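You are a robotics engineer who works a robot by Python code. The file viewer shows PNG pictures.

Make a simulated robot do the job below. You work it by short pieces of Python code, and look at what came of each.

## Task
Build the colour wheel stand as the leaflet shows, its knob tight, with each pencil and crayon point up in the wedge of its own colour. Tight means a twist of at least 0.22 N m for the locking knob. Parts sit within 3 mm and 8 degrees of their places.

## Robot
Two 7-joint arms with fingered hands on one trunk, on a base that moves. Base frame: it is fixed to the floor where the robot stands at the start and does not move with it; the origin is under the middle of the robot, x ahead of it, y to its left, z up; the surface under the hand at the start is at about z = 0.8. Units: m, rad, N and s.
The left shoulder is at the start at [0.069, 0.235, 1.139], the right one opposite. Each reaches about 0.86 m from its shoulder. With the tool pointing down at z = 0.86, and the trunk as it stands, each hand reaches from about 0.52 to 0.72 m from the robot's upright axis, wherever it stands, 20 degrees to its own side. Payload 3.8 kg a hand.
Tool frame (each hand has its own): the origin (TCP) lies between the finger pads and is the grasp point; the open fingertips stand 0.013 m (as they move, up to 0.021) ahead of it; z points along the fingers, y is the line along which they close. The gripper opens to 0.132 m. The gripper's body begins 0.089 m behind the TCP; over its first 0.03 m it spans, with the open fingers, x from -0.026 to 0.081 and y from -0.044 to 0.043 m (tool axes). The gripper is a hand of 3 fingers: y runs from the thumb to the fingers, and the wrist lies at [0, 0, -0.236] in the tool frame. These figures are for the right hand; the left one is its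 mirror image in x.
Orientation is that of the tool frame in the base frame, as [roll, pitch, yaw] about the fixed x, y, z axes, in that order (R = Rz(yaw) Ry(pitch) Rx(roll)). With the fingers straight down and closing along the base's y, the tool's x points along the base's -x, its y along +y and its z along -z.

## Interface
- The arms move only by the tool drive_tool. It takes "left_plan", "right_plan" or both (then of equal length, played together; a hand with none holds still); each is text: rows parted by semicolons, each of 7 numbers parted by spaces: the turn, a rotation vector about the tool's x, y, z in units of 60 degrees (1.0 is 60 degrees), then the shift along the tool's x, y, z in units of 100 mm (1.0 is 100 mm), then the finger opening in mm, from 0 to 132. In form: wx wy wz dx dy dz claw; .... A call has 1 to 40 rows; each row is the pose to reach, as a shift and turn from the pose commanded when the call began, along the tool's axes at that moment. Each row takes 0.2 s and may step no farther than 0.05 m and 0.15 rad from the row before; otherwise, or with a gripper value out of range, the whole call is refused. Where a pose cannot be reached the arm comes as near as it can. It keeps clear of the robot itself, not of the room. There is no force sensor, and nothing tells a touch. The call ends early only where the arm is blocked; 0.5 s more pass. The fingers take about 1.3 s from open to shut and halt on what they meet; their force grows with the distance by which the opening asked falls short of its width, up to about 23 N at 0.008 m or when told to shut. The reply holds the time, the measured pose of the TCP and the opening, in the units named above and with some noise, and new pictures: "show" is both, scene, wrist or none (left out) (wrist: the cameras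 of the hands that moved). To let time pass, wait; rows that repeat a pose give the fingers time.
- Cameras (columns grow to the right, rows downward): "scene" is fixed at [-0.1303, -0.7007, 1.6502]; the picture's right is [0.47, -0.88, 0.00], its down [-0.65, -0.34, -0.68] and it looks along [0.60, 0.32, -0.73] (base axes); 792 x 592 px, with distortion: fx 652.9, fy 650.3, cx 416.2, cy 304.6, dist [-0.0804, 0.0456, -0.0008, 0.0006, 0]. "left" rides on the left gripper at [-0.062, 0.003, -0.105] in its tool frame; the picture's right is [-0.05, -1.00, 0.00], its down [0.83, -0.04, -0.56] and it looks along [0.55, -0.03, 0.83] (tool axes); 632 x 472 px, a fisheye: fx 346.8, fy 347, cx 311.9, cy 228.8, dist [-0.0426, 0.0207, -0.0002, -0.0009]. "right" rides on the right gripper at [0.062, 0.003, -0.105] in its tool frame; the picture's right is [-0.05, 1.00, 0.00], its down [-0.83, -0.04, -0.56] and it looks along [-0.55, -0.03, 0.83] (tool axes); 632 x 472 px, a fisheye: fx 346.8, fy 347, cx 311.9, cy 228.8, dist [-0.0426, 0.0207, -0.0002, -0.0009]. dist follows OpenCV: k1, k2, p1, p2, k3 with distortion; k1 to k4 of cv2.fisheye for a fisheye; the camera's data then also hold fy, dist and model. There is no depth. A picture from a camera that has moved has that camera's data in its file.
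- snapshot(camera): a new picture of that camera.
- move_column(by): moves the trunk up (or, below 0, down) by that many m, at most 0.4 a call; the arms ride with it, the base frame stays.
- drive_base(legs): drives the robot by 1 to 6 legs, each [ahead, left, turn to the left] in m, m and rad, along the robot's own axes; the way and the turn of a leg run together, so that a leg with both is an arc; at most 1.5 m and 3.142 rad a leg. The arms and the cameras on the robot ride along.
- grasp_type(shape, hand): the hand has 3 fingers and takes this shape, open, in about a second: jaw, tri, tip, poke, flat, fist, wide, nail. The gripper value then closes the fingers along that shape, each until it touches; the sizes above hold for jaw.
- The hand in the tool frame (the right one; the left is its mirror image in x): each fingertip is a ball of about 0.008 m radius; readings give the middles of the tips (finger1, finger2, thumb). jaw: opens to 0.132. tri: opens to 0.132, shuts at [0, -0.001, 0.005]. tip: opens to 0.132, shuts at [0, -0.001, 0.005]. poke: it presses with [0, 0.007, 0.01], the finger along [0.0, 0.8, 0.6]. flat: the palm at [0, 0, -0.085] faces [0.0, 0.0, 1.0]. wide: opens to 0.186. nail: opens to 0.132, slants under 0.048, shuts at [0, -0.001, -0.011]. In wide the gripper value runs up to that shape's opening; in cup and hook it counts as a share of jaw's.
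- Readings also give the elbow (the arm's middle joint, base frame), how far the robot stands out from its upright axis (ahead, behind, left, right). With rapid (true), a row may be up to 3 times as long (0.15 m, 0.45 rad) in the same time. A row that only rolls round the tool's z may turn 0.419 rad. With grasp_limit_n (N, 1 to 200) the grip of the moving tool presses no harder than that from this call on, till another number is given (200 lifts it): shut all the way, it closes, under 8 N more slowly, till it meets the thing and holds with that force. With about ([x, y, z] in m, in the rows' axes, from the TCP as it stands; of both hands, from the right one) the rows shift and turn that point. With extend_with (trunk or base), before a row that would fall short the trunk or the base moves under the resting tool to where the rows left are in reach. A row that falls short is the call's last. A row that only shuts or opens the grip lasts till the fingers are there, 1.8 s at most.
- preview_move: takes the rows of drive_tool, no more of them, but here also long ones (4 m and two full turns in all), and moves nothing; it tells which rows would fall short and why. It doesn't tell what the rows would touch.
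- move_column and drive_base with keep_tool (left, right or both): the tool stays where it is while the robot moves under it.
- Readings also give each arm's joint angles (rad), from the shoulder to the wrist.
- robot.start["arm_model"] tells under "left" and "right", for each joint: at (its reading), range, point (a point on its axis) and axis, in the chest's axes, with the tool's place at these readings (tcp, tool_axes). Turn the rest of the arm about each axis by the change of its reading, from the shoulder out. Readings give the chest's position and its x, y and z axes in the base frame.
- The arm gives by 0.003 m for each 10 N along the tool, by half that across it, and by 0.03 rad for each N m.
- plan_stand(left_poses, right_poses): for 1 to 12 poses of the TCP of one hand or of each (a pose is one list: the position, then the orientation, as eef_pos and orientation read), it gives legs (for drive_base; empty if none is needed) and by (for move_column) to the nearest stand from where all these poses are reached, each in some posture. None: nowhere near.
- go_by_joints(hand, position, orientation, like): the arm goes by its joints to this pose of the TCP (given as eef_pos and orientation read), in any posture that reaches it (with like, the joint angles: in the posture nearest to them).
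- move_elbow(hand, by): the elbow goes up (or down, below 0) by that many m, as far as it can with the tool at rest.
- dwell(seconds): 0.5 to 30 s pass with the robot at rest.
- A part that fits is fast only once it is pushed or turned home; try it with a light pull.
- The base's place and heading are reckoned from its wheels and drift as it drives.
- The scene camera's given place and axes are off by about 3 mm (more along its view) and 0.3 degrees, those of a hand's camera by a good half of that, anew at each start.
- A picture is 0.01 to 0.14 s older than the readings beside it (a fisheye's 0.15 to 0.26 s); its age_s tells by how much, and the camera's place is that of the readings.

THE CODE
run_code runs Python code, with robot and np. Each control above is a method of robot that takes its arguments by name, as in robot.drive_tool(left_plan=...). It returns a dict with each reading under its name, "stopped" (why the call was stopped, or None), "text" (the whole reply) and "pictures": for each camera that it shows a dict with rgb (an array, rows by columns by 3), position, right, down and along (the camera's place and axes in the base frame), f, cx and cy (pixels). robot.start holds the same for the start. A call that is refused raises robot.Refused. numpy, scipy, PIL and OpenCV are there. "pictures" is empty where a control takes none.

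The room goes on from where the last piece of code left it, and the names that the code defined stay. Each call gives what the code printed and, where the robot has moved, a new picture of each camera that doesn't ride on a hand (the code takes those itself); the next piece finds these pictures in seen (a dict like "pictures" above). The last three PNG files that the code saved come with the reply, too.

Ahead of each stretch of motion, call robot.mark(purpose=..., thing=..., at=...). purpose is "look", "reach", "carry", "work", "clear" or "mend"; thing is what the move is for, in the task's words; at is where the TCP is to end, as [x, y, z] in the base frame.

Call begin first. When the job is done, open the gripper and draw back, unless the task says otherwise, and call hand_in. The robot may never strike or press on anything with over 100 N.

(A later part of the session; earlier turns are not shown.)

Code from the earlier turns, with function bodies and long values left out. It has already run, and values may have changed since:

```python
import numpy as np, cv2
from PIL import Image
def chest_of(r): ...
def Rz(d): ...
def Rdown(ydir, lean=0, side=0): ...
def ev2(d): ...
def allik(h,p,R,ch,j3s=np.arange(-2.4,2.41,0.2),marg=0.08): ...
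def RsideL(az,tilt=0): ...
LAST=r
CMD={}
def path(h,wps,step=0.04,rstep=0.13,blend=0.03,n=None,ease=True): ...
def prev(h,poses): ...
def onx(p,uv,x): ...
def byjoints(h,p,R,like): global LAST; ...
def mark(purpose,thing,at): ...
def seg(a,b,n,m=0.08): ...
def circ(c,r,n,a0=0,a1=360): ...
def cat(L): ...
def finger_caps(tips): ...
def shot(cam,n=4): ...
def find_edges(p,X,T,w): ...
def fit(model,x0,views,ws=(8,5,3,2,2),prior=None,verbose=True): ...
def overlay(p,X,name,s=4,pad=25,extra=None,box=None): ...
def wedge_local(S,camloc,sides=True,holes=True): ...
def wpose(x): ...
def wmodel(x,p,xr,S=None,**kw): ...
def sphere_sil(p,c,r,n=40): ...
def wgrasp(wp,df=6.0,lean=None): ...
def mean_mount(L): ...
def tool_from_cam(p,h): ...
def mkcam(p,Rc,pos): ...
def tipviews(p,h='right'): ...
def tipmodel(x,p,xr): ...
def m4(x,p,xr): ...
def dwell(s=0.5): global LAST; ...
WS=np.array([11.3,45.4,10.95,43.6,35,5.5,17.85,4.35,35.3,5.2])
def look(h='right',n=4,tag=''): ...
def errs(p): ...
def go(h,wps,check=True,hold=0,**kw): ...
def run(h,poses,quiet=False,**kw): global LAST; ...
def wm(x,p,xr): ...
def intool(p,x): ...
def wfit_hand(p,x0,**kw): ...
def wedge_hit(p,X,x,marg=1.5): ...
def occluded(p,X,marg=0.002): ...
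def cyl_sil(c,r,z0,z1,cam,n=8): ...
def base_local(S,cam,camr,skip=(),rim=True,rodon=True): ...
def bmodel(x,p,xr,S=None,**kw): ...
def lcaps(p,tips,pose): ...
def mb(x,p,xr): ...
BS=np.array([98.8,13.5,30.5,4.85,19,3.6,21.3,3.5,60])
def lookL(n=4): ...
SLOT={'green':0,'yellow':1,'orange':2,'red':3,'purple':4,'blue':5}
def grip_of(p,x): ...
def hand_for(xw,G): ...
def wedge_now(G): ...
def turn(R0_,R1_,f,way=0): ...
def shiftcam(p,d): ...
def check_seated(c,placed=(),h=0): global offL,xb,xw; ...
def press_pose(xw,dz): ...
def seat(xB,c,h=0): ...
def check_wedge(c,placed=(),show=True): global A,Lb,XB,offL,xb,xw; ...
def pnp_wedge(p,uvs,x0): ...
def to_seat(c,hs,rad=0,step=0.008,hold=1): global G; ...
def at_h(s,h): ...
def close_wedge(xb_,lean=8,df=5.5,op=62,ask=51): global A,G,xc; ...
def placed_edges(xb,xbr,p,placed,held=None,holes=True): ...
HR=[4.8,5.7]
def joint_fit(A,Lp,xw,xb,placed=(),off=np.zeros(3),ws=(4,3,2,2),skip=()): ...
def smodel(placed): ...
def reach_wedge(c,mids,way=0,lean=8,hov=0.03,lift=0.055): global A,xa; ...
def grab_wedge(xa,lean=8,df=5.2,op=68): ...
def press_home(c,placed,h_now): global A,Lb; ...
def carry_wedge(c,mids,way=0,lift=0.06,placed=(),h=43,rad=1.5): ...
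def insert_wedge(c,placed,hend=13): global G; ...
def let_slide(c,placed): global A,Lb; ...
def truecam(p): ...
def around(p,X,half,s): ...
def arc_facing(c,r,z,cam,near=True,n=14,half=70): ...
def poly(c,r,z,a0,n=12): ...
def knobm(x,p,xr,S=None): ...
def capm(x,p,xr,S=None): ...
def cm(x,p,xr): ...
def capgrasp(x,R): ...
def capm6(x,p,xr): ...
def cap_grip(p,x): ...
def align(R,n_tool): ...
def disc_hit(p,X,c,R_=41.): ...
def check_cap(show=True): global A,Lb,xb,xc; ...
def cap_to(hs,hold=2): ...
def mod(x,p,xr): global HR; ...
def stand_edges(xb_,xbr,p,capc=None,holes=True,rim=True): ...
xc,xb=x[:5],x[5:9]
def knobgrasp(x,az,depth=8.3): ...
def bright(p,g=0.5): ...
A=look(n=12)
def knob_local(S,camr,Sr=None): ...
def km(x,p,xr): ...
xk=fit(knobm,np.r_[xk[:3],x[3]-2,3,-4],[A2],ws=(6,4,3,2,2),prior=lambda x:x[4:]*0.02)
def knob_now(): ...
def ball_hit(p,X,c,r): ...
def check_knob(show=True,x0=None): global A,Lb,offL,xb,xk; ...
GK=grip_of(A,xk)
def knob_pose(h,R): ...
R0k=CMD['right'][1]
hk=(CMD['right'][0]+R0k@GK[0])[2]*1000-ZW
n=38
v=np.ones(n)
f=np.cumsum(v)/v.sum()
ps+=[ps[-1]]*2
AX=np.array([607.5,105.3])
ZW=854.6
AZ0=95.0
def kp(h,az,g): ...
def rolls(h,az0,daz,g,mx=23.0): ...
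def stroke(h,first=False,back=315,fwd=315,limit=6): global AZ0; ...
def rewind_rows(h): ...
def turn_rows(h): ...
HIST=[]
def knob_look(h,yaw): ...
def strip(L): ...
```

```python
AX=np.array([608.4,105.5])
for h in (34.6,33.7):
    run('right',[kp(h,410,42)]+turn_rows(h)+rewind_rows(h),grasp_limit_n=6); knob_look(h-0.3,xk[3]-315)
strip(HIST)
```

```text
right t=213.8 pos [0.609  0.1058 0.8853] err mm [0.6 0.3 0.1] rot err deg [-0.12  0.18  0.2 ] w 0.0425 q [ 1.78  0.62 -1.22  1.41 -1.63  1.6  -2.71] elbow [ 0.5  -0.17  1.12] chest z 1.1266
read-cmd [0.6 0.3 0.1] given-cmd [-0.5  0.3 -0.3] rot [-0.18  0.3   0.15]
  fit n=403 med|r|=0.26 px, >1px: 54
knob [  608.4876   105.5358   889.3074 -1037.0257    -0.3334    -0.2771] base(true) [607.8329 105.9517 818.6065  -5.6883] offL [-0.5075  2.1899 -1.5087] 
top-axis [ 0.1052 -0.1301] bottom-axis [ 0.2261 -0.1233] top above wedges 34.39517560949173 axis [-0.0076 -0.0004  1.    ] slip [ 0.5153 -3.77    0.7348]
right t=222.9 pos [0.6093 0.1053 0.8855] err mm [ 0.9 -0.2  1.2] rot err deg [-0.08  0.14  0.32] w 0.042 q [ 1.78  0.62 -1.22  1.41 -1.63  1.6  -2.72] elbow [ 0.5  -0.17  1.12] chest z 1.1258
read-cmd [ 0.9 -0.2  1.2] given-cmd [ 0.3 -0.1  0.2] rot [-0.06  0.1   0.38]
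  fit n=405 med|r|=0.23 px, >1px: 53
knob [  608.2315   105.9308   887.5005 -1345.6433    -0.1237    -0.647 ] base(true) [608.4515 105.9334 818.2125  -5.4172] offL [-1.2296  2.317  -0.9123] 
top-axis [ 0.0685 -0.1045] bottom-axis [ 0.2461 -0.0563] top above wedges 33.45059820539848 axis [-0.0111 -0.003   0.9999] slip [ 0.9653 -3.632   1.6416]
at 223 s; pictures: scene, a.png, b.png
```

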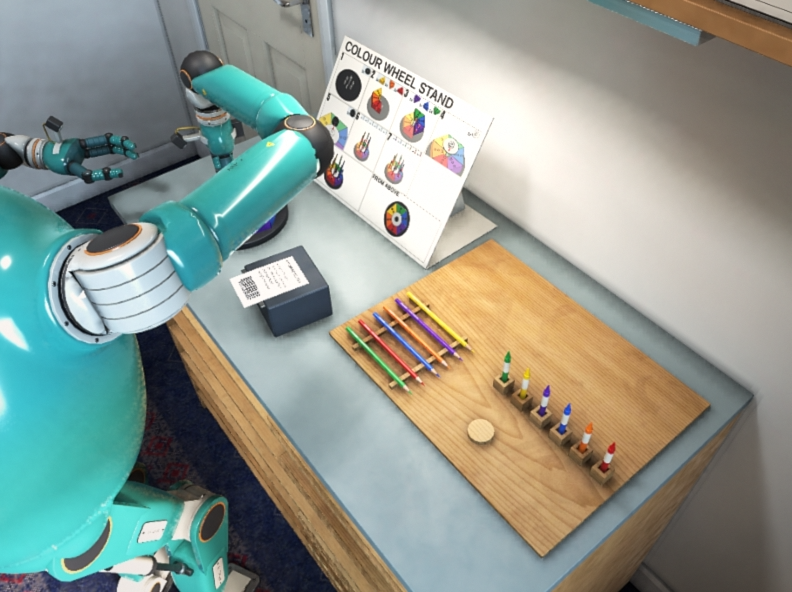

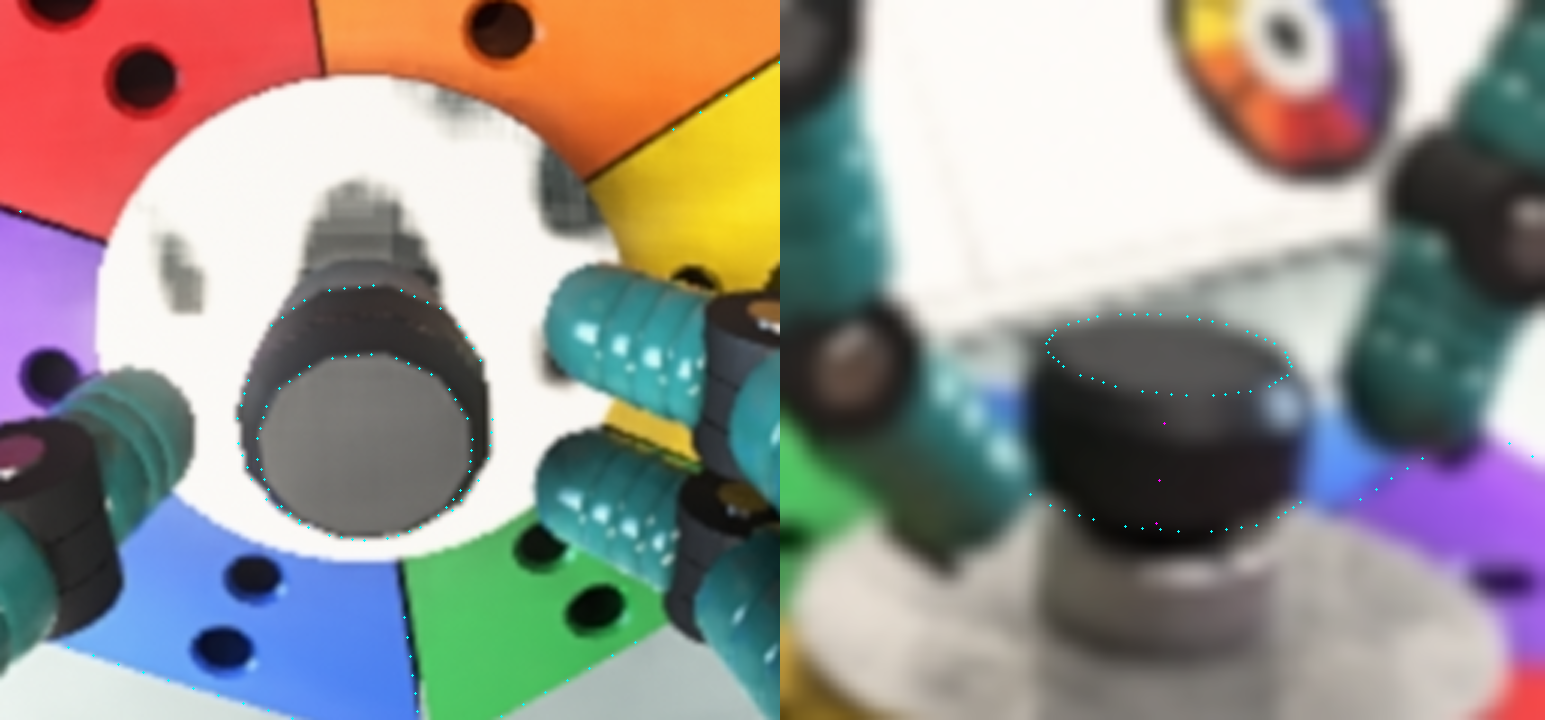

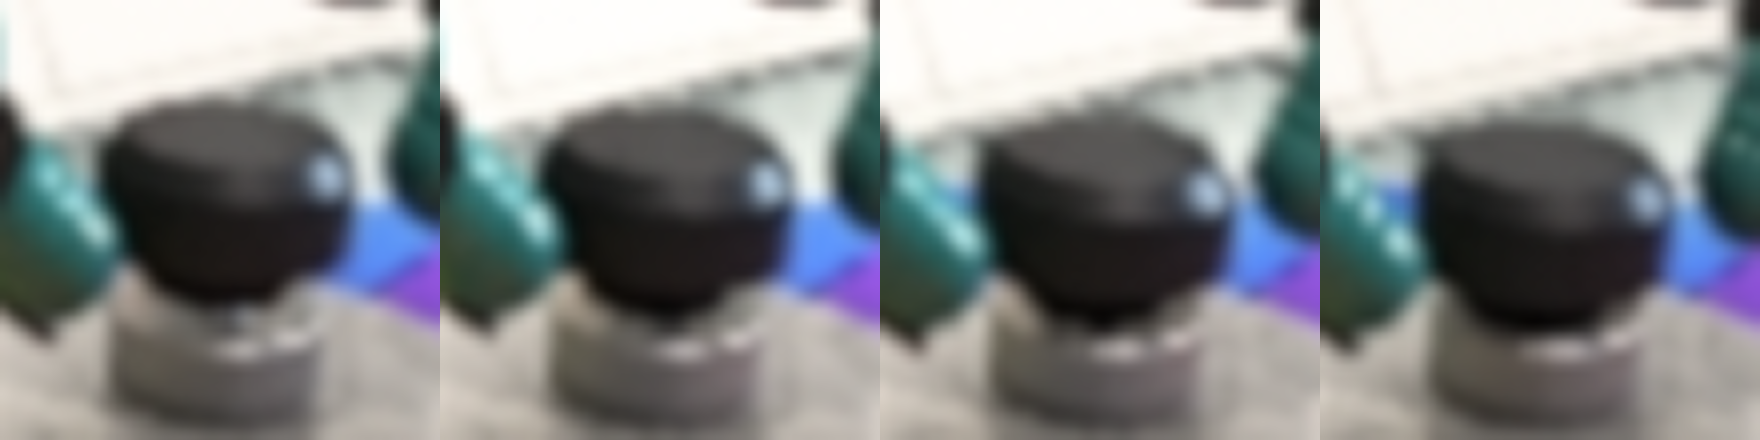

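```python
import inspect
h=33.1
mark('work','locking knob',kp(h,95,0)[0])
r=run('right',[kp(h,410,42)]+turn_rows(h)+[kp(h,95,0)],grasp_limit_n=6)
print(r['right_fingertips'],r['right_grip_width'])
A=look(); Lb=lookL(8)
Image.fromarray(np.hstack([cv2.resize(A['rgb'][60:300,190:450],None,fx=3,fy=3,interpolation=2),cv2.resize(Lb['rgb'][50:290,190:450],None,fx=3,fy=3,interpolation=2)])).save('a.png')
strip(HIST)
```

```text
right t=227.7 pos [0.6083 0.1063 0.883 ] err mm [-0.1  0.8 -0.7] rot err deg [0.18 0.25 0.25] w 0.0237 q [ 1.63  0.54 -0.98  1.41 -1.82  1.76  2.76] elbow [ 0.5  -0.16  1.07] chest z 1.1281
[[0.0125, 0.0154, 0.0048], [-0.0119, 0.0189, 0.0043], [0.0, -0.022, 0.004]] 0.0237
at 228 s; pictures: scene, a.png, b.png
```

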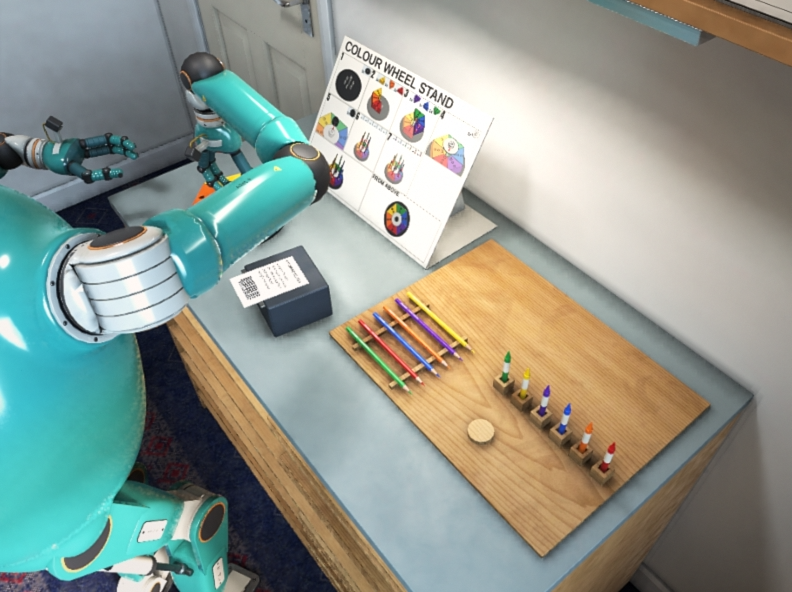

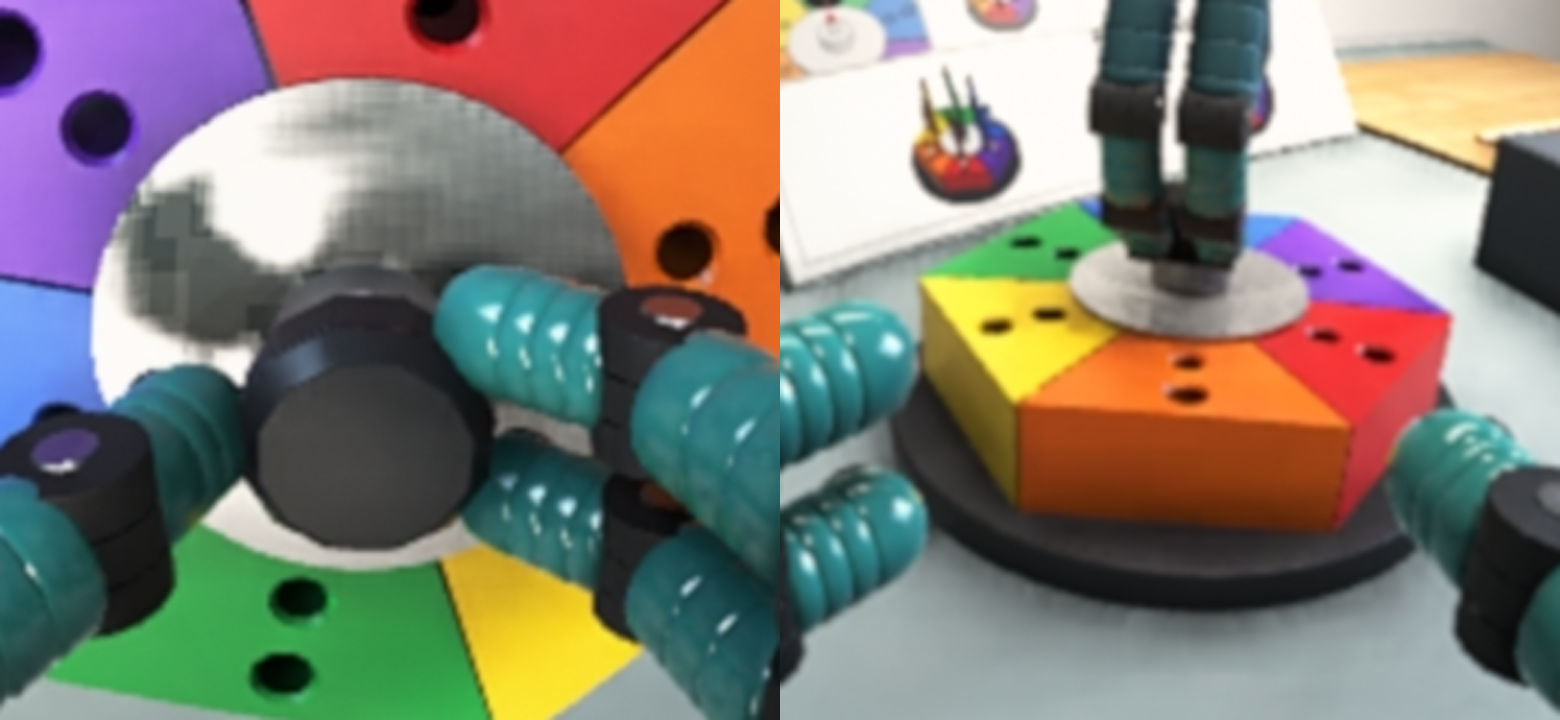

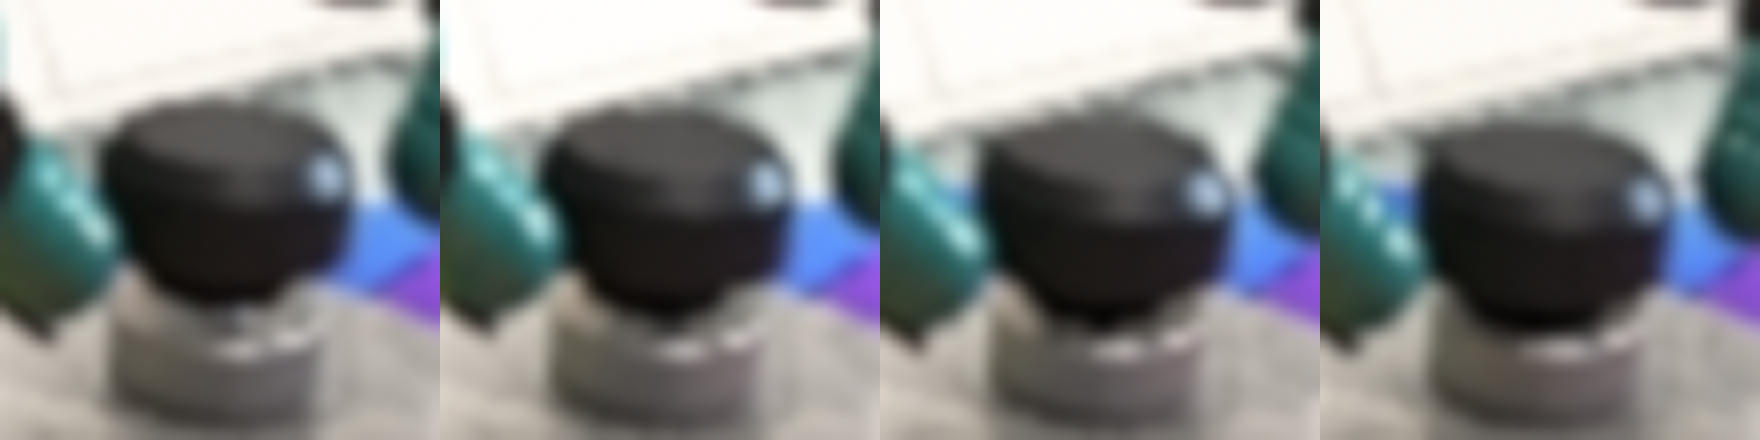

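```python
mark('work','locking knob',kp(h,410,42)[0])
r=run('right',rewind_rows(h))
knob_look(h-0.5,xk[3]-315); strip(HIST[-4:])
```

```text
right t=232.4 pos [0.6092 0.1066 0.8849] err mm [0.8 1.1 1.2] rot err deg [ 0.19 -0.09  0.32] w 0.0414 q [ 1.77  0.62 -1.23  1.41 -1.64  1.58 -2.71] elbow [ 0.5  -0.17  1.12] chest z 1.1282
read-cmd [0.8 1.1 1.2] given-cmd [-0.2  0.8 -1.2] rot [0.17 0.13 0.13]
  fit n=407 med|r|=0.21 px, >1px: 48
knob [  607.9068   106.9414   887.7237 -1660.4304     0.1543    -0.084 ] base(true) [607.4537 107.5721 817.0107  -7.2583] offL [-0.5129  2.1817  0.1397] 
top-axis [0.3018 0.1816] bottom-axis [0.3498 0.1715] top above wedges 33.48628917463168 axis [-0.003   0.0006  1.    ] slip [ 1.8637 -3.0665  0.8185]
at 232 s; pictures: scene, a.png, b.png
```

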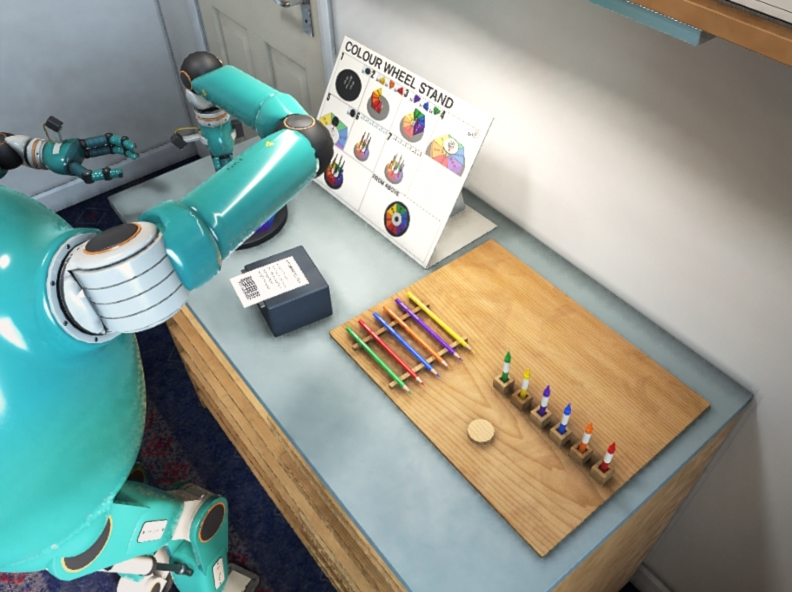

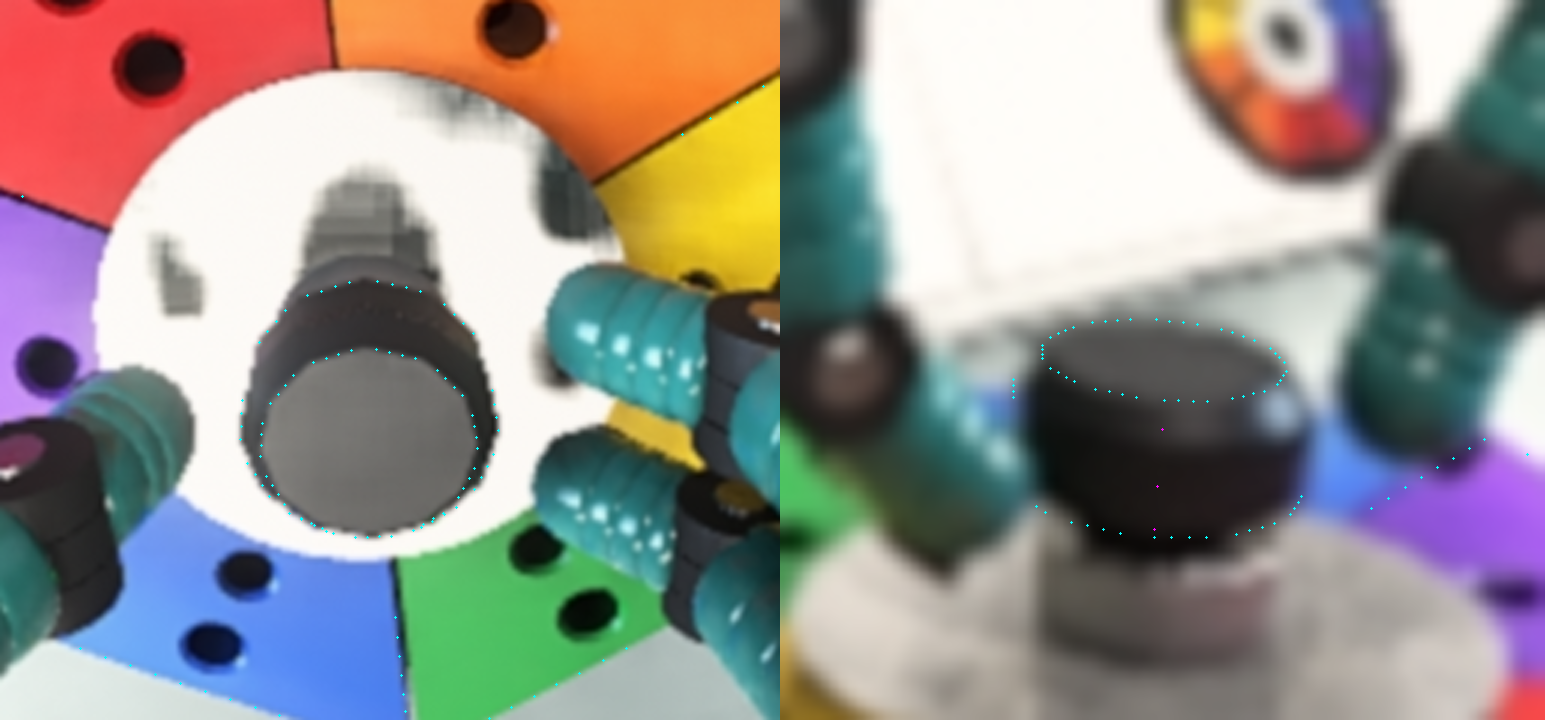

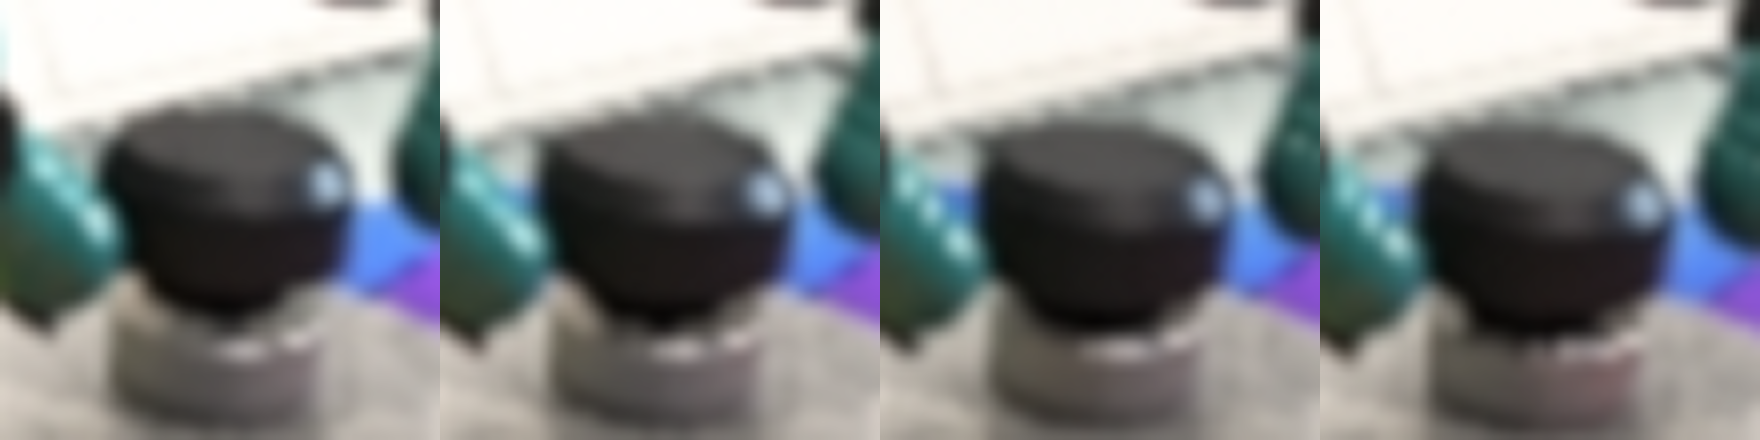

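```python
l0,a0=HIST[-2]; l1,a1=HIST[-1]
f=lambda p,b,s: cv2.resize(p['rgb'][b[1]:b[3],b[0]:b[2]],None,fx=s,fy=s,interpolation=2)
b=(200,80,440,270)
Image.fromarray(np.hstack([f(l0,b,4),f(l1,b,4)])).save('a.png')
d=cv2.absdiff(l0['rgb'],l1['rgb']); d2=cv2.absdiff(a0['rgb'],a1['rgb'])
Image.fromarray(np.hstack([np.clip(d.astype(int)*3,0,255).astype(np.uint8),np.clip(d2.astype(int)*3,0,255).astype(np.uint8)])).save('b.png')
Image.fromarray(np.hstack([a0['rgb'],a1['rgb']])).resize((1896,708)).save('c.png')
```

```text
at 232 s; pictures: a.png, b.png, c.png
```

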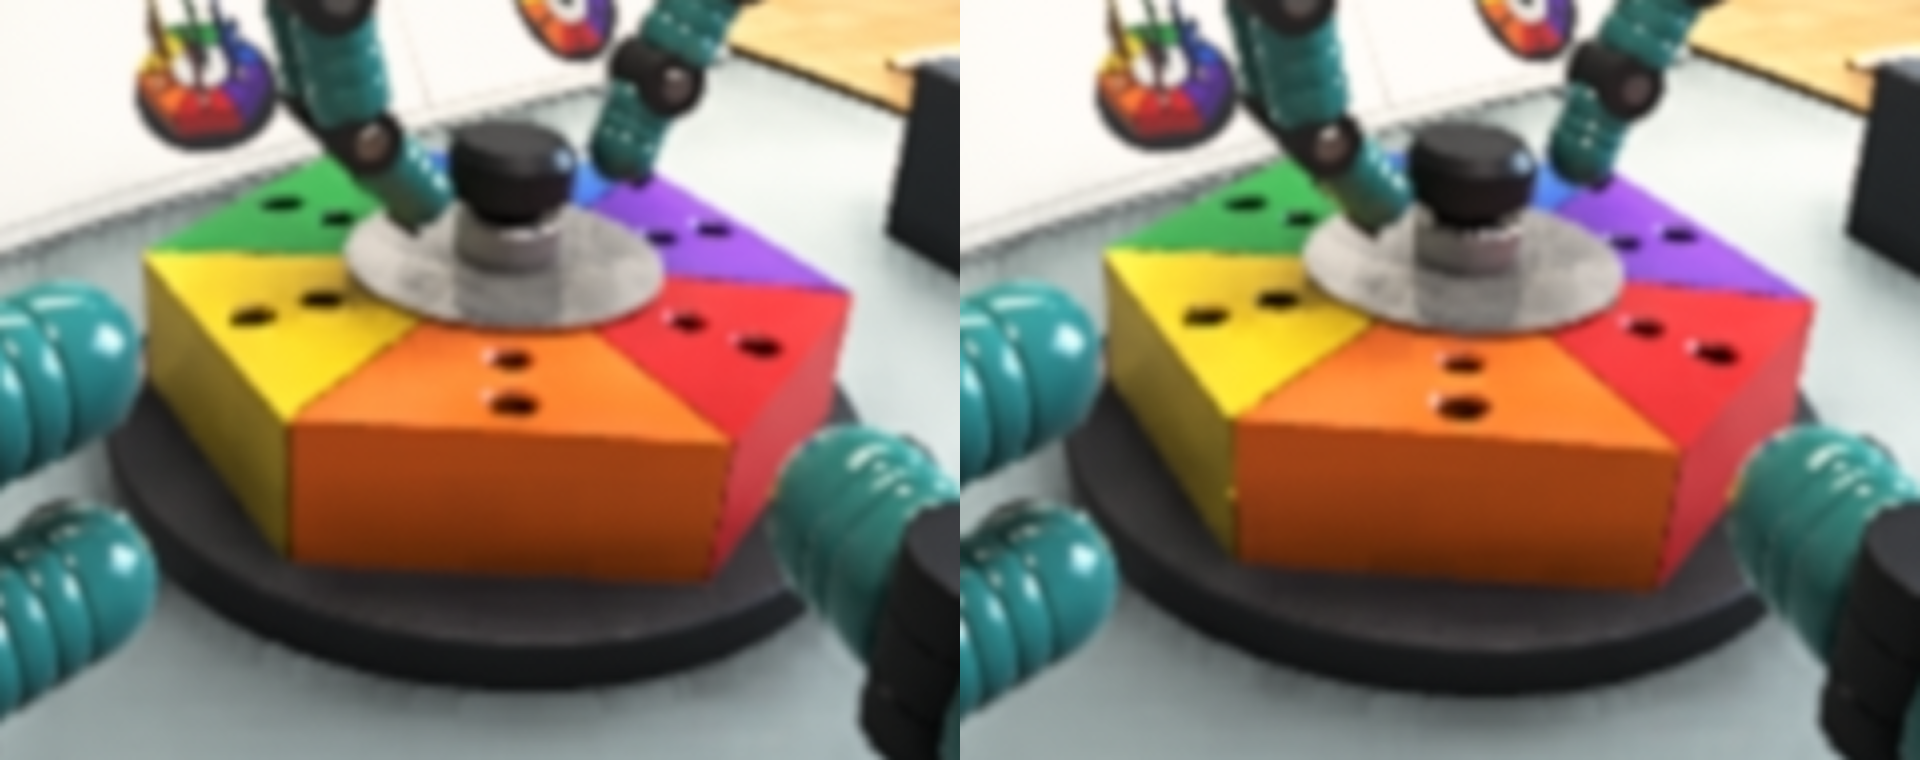

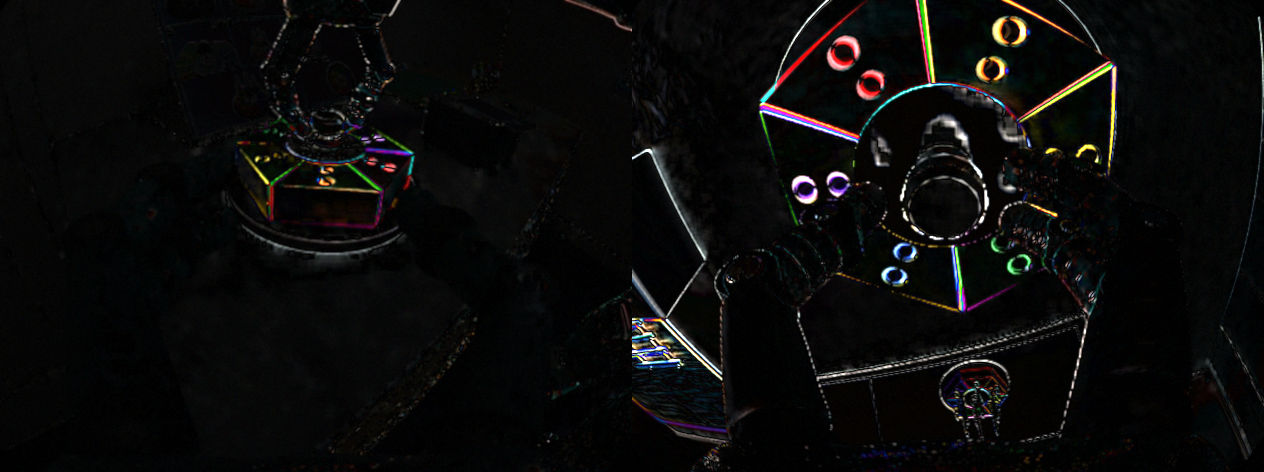

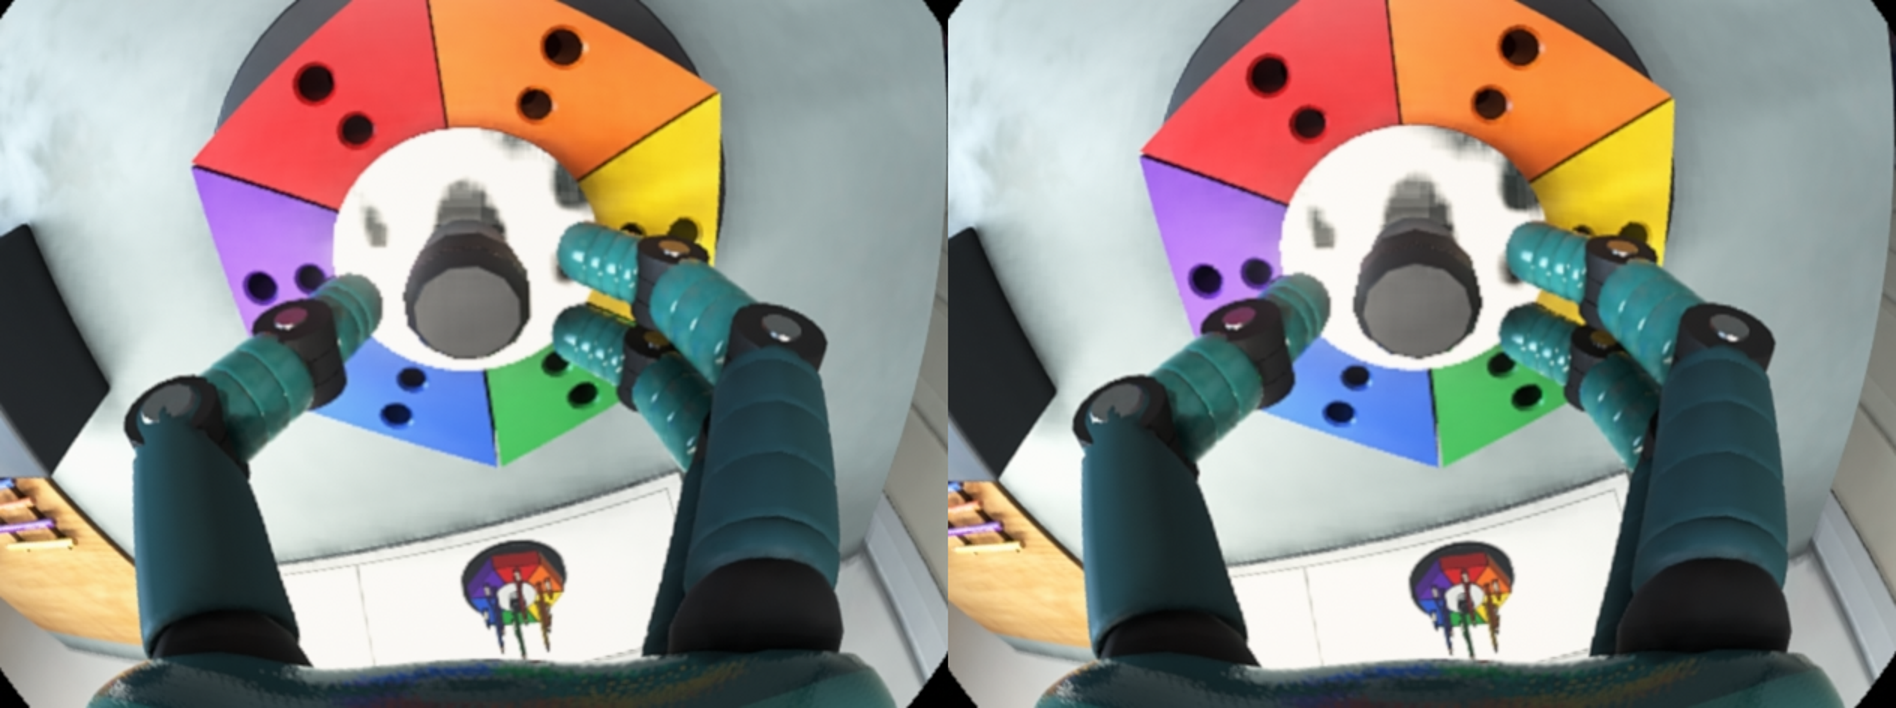

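```python
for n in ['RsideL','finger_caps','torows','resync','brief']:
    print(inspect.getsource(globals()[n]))
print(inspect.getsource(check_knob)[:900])
print(WS,HR,BS,SLOT)
At=truecam(A)
def fit_stand(p,x0,holes=True,rim=True,ws=(6,4,3,2,2)):
    def mod(x,p,xr):
        cc=np.r_[xr[:2],xr[2]+39.3]; X,T=stand_edges(x[:4],xr[:4],p,cc,holes=holes,rim=rim); Xr,_=stand_edges(xr[:4],xr[:4],p,cc,holes=holes,rim=rim)
        k=~ball_hit(p,Xr,np.r_[xr[:2],xr[2]+62]/1000,0.019)
        return X[k],T[k]
    x=fit(mod,x0,[p],ws=ws); return x,mod
x,mod=fit_stand(A,[607.5,107,817.5,-7.3]); print(x)
overlay(A,mod(x,A,x)[0],'a.png',3,box=(100,0,540,340))
x0_,_=fit_stand(a0,[608.3,105.5,817.5,-5.3]); print(x0_)
xl,mod=fit_stand(l1,[607,109,817.5,-7.3]); print(xl)
xl0,mod=fit_stand(l0,[607,108,817.5,-5.3]); print(xl0)
```

```text
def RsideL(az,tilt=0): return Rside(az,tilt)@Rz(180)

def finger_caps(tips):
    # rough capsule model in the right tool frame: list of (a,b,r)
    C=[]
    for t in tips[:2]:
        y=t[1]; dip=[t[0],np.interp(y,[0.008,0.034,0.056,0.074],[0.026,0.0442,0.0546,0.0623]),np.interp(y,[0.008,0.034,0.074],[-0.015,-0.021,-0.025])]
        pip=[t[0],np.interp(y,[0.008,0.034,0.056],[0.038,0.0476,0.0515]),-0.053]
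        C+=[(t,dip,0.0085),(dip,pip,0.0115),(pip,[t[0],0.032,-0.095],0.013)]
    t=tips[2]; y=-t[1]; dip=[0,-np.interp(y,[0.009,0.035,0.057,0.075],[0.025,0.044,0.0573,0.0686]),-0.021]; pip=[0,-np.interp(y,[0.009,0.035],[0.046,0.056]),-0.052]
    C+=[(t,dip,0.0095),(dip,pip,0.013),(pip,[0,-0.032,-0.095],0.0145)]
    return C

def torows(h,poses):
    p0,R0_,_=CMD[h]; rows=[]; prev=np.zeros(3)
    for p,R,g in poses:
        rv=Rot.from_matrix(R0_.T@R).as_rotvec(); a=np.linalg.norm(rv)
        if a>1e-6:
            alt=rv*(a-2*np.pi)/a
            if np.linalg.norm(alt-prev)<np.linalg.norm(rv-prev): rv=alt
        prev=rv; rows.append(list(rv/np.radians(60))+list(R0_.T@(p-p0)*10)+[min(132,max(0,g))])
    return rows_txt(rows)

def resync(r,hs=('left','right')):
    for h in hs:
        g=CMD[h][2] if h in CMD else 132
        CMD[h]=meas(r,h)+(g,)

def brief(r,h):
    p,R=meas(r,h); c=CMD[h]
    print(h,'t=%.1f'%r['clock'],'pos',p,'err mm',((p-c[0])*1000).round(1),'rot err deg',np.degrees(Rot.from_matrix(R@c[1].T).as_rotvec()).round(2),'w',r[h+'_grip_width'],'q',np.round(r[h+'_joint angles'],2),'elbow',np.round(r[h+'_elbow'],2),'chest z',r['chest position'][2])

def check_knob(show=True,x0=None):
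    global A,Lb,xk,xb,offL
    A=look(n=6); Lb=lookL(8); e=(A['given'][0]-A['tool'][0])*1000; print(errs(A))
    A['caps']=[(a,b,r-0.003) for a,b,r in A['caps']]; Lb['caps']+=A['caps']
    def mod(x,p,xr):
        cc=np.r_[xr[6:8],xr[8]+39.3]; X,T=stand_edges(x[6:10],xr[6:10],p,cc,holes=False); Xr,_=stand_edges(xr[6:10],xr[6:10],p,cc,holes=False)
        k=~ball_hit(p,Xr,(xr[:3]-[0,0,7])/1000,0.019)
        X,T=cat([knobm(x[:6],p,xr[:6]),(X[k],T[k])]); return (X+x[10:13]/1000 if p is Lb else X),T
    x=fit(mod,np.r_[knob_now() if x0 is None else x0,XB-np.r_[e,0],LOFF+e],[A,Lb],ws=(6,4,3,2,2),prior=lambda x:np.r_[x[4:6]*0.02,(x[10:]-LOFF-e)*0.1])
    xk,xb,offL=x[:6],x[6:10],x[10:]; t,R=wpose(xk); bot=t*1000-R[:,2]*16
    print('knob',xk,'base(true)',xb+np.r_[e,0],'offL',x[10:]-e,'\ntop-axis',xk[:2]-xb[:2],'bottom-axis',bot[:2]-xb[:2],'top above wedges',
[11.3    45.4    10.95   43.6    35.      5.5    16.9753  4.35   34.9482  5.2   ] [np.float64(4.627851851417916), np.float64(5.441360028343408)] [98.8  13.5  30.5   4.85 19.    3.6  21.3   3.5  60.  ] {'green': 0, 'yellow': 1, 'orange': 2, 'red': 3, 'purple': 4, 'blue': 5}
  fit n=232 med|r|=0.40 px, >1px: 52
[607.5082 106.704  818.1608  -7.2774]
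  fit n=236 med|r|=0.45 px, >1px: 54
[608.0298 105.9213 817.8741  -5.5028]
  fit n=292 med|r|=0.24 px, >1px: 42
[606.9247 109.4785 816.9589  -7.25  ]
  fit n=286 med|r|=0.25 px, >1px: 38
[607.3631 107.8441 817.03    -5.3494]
at 232 s; pictures: a.png
```

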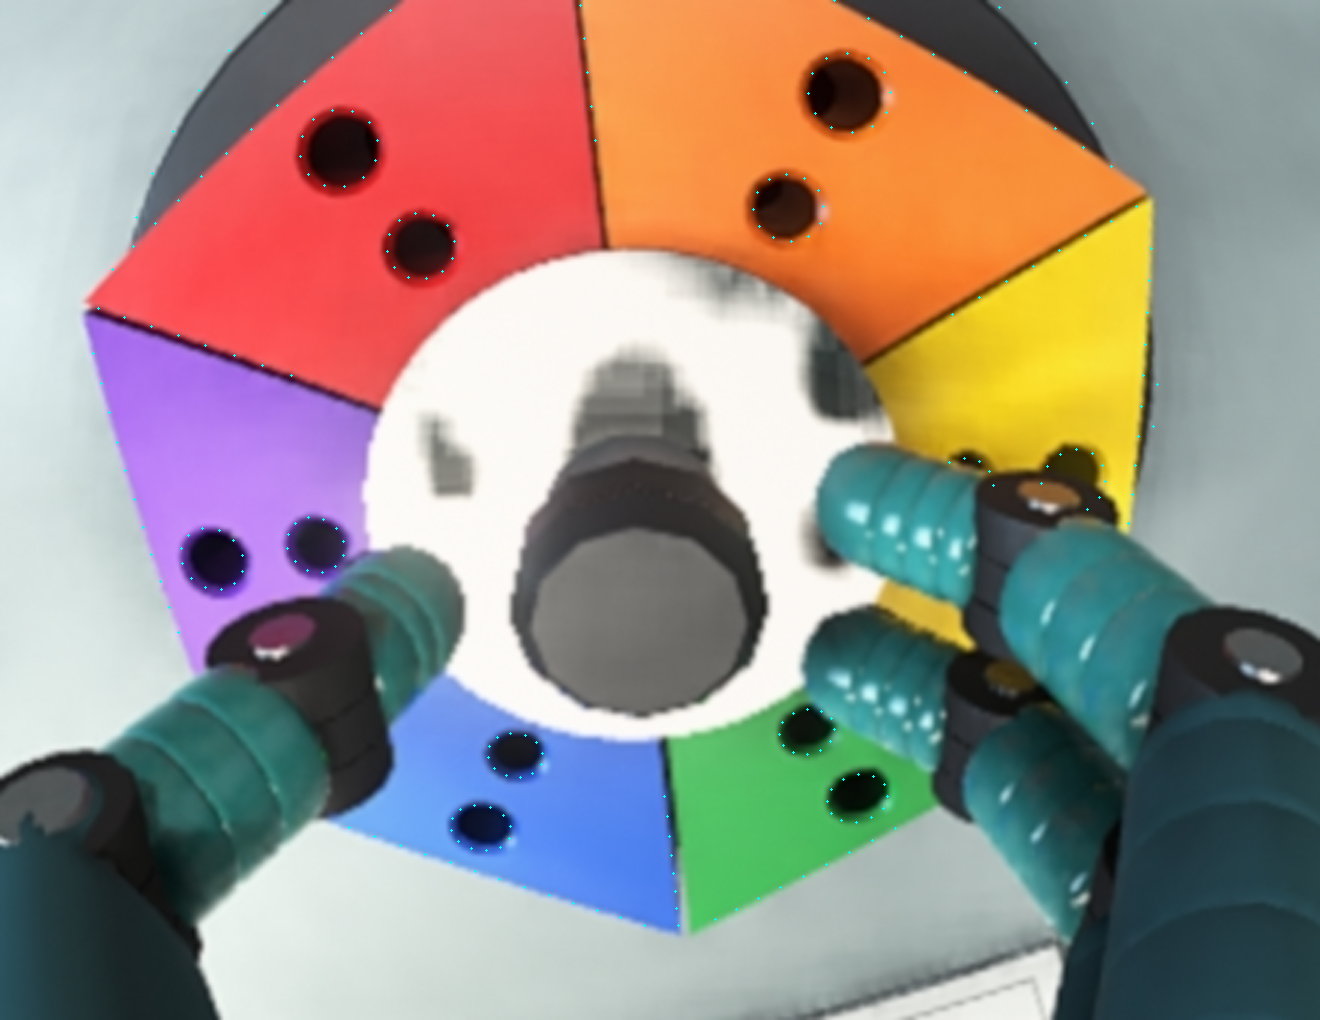

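```python
AX=np.array([607.9,107.0]); XB=np.array([607.9,107.0,817.9,-7.27])
def pressL(tilt,d,dz,az=112.7,g=58,roll=9.4):
    R=RsideL(az-180,tilt)@Rz(roll)
    t1=np.array([0.0125,0.0375,0.005]); t2=np.array([0,-0.038,0.004])
    mid=np.r_[AX+d*ev2(az),ZW+7.8+dz]/1000
    return mid-R@(t1+t2)/2,R,g
def capsW(p,R,tips,left=False):
    tips=np.array(tips,float)
    if left: tips=tips*[-1,1,1]
    C=finger_caps(tips)+[([0.062,-0.012,-0.105],[0.062,0.015,-0.105],0.02),([0,-0.015,-0.11],[0,0.015,-0.11],0.03),([0,0,-0.12],[0,0,-0.236],0.04)]
    s=np.array([-1,1,1]) if left else 1
    return [(p+R@(np.array(a)*s),p+R@(np.array(b)*s),r) for a,b,r in C]
def capdist(C1,C2):
    best=(9,)
    t=np.linspace(0,1,9)[:,None]
    for i,(a,b,r) in enumerate(C1):
        P=a+(b-a)*t
        for j,(c,d,s) in enumerate(C2):
            dd=d-c; u=np.clip((P-c)@dd/max(dd@dd,1e-12),0,1); D=np.linalg.norm(P-c-u[:,None]*dd,axis=1).min()-r-s
            if D<best[0]: best=(D,i,j)
    return best
for tilt in (18,22,28):
    p,R,g=pressL(tilt,63,0); CL=capsW(p,R,LAST['left_fingertips'],True)
    print(tilt,p,[np.round((p+R@np.array(t))*1000-np.r_[AX,ZW],1) for t in LAST['left_fingertips']])
    tc=[[0.0125,0.0154,0.0048],[-0.0119,0.0189,0.0043],[0,-0.022,0.004]]
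    print('  open',capdist(CL,capsW(*kp(33.3,410,42)[:2],LAST['right_fingertips'])),' shut',[round(capdist(CL,capsW(*kp(33.3,a,42)[:2],tc))[0]*1000) for a in range(410,280,-15)])
    print('  low',[round((min(a[2],b[2])-r)*1000-ZW,1) for a,b,r in CL])
    prev('left',path('left',[(p+[0,0,0.015],R,g),(p,R,g)]))
    print(np.round(allik('left',p,R,chest_of(LAST),j3s=[-0.6,-0.3,0,0.3]),2))
```

```text
18 [0.582  0.167  0.8697] [array([10.3, 64.5, 30.2]), array([11.2, 72.4,  7.6]), array([-59.8,  43.9,   7.8])]
  open (np.float64(0.01214541360382718), 0, 1)  shut [16, 20, 27, 34, 39, 36, 36, 30, 22]
  low [np.float64(21.7), np.float64(28.0), np.float64(36.7), np.float64(-0.9), np.float64(5.6), np.float64(14.2), np.float64(-1.7), np.float64(1.5), np.float64(8.0), np.float64(83.9), np.float64(16.8), np.float64(12.2)]
6 rows: every row is in reach
[[ 0.83  0.89 -0.6   1.77 -1.23  0.66 -2.75]
 [ 0.83  0.89 -0.6   1.77  1.92 -0.66  0.4 ]
 [ 0.7   0.64 -0.3   1.76 -1.5   0.94 -2.66]
 [ 0.7   0.64 -0.3   1.76  1.64 -0.94  0.48]
 [ 0.66  0.33  0.    1.76 -1.75  1.29 -2.68]
 [ 0.66  0.33  0.    1.76  1.39 -1.29  0.46]
 [ 0.7   0.01  0.3   1.76 -2.01  1.62 -2.79]
 [ 0.7   0.01  0.3   1.76  1.14 -1.62  0.35]]
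22 [0.5822 0.1665 0.8698] [array([10.9, 63.1, 29.6]), array([11.2, 72.4,  7.6]), array([-59.8,  43.9,   7.8])]
  open (np.float64(0.01128752283929536), 0, 1)  shut [15, 19, 26, 32, 37, 36, 36, 29, 22]
  low [np.float64(21.1), np.float64(29.1), np.float64(39.8), np.float64(-0.9), np.float64(7.2), np.float64(18.0), np.float64(-1.7), np.float64(3.2), np.float64(11.7), np.float64(89.5), np.float64(24.2), np.float64(20.2)]
6 rows: every row is in reach
[[ 0.85  0.89 -0.6   1.79 -1.34  0.7  -2.61]
 [ 0.85  0.89 -0.6   1.79  1.8  -0.7   0.53]
 [ 0.73  0.65 -0.3   1.79 -1.59  0.99 -2.57]
 [ 0.73  0.65 -0.3   1.79  1.56 -0.99  0.57]
 [ 0.68  0.33  0.    1.78 -1.83  1.34 -2.62]
 [ 0.68  0.33  0.    1.78  1.32 -1.34  0.52]
 [ 0.73  0.    0.3   1.79 -2.08  1.67 -2.75]
 [ 0.73  0.    0.3   1.79  1.06 -1.67  0.39]]
28 [0.5825 0.1658 0.87  ] [array([11.7, 61. , 28.5]), array([11.2, 72.4,  7.5]), array([-59.8,  43.9,   7.9])]
  open (np.float64(0.010319452447757095), 0, 1)  shut [14, 18, 24, 26, 32, 36, 36, 29, 21]
  low [np.float64(20.0), np.float64(30.5), np.float64(44.2), np.float64(-1.0), np.float64(9.6), np.float64(23.3), np.float64(-1.6), np.float64(5.6), np.float64(17.2), np.float64(97.0), np.float64(34.9), np.float64(31.7)]
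6 rows: every row is in reach
[[ 0.9   0.9  -0.6   1.82 -1.49  0.79 -2.44]
 [ 0.9   0.9  -0.6   1.82  1.65 -0.79  0.7 ]
 [ 0.77  0.64 -0.3   1.81 -1.7   1.09 -2.45]
 [ 0.77  0.64 -0.3   1.81  1.44 -1.09  0.69]
 [ 0.73  0.31  0.    1.81 -1.93  1.44 -2.54]
 [ 0.73  0.31  0.    1.81  1.21 -1.44  0.6 ]
 [ 0.77 -0.02  0.3   1.81 -2.19  1.75 -2.71]
 [ 0.77 -0.02  0.3   1.81  0.95 -1.75  0.43]]
at 232 s; pictures: scene
```

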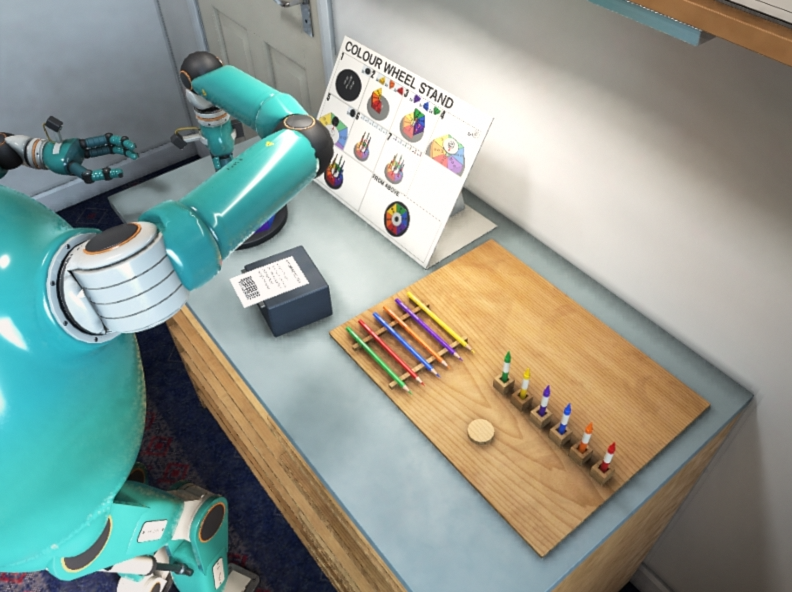

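```python
p,R,g=pressL(25,63,-2.0)
back=np.r_[ev2(112.7),0]
mark('reach','colour wheel stand (steady it)',p)
r=go('left',[(p+[0,0,0.018]+back*0.006,R,g),(p+[0,0,0.006],R,g),(p,R,g)],step=0.03,blend=0.008,hold=2)
print(r['left_fingertips'])
A=look(n=6); Lb=lookL(6)
Image.fromarray(np.hstack([A['rgb'],Lb['rgb']])).resize((1896,708),Image.BICUBIC).save('a.png')
print('cam-given minus cmd',(tool_from_cam(Lb,'left')[0]-p)*1000)
```

```text
left t=234.3 pos [0.5829 0.1669 0.8683] err mm [0.6 0.7 0.4] rot err deg [-0.37 -0.08  0.22] w 0.0572 q [ 0.84  0.86 -0.55  1.8  -1.46  0.78 -2.52] elbow [0.25 0.52 0.93] chest z 1.1283
[[-0.0114, 0.0375, 0.0047], [0.0125, 0.0375, 0.0051], [0.0002, -0.038, 0.0039]]
cam-given minus cmd [0.8483 0.2035 0.1673]
at 234 s; pictures: scene, a.png
```

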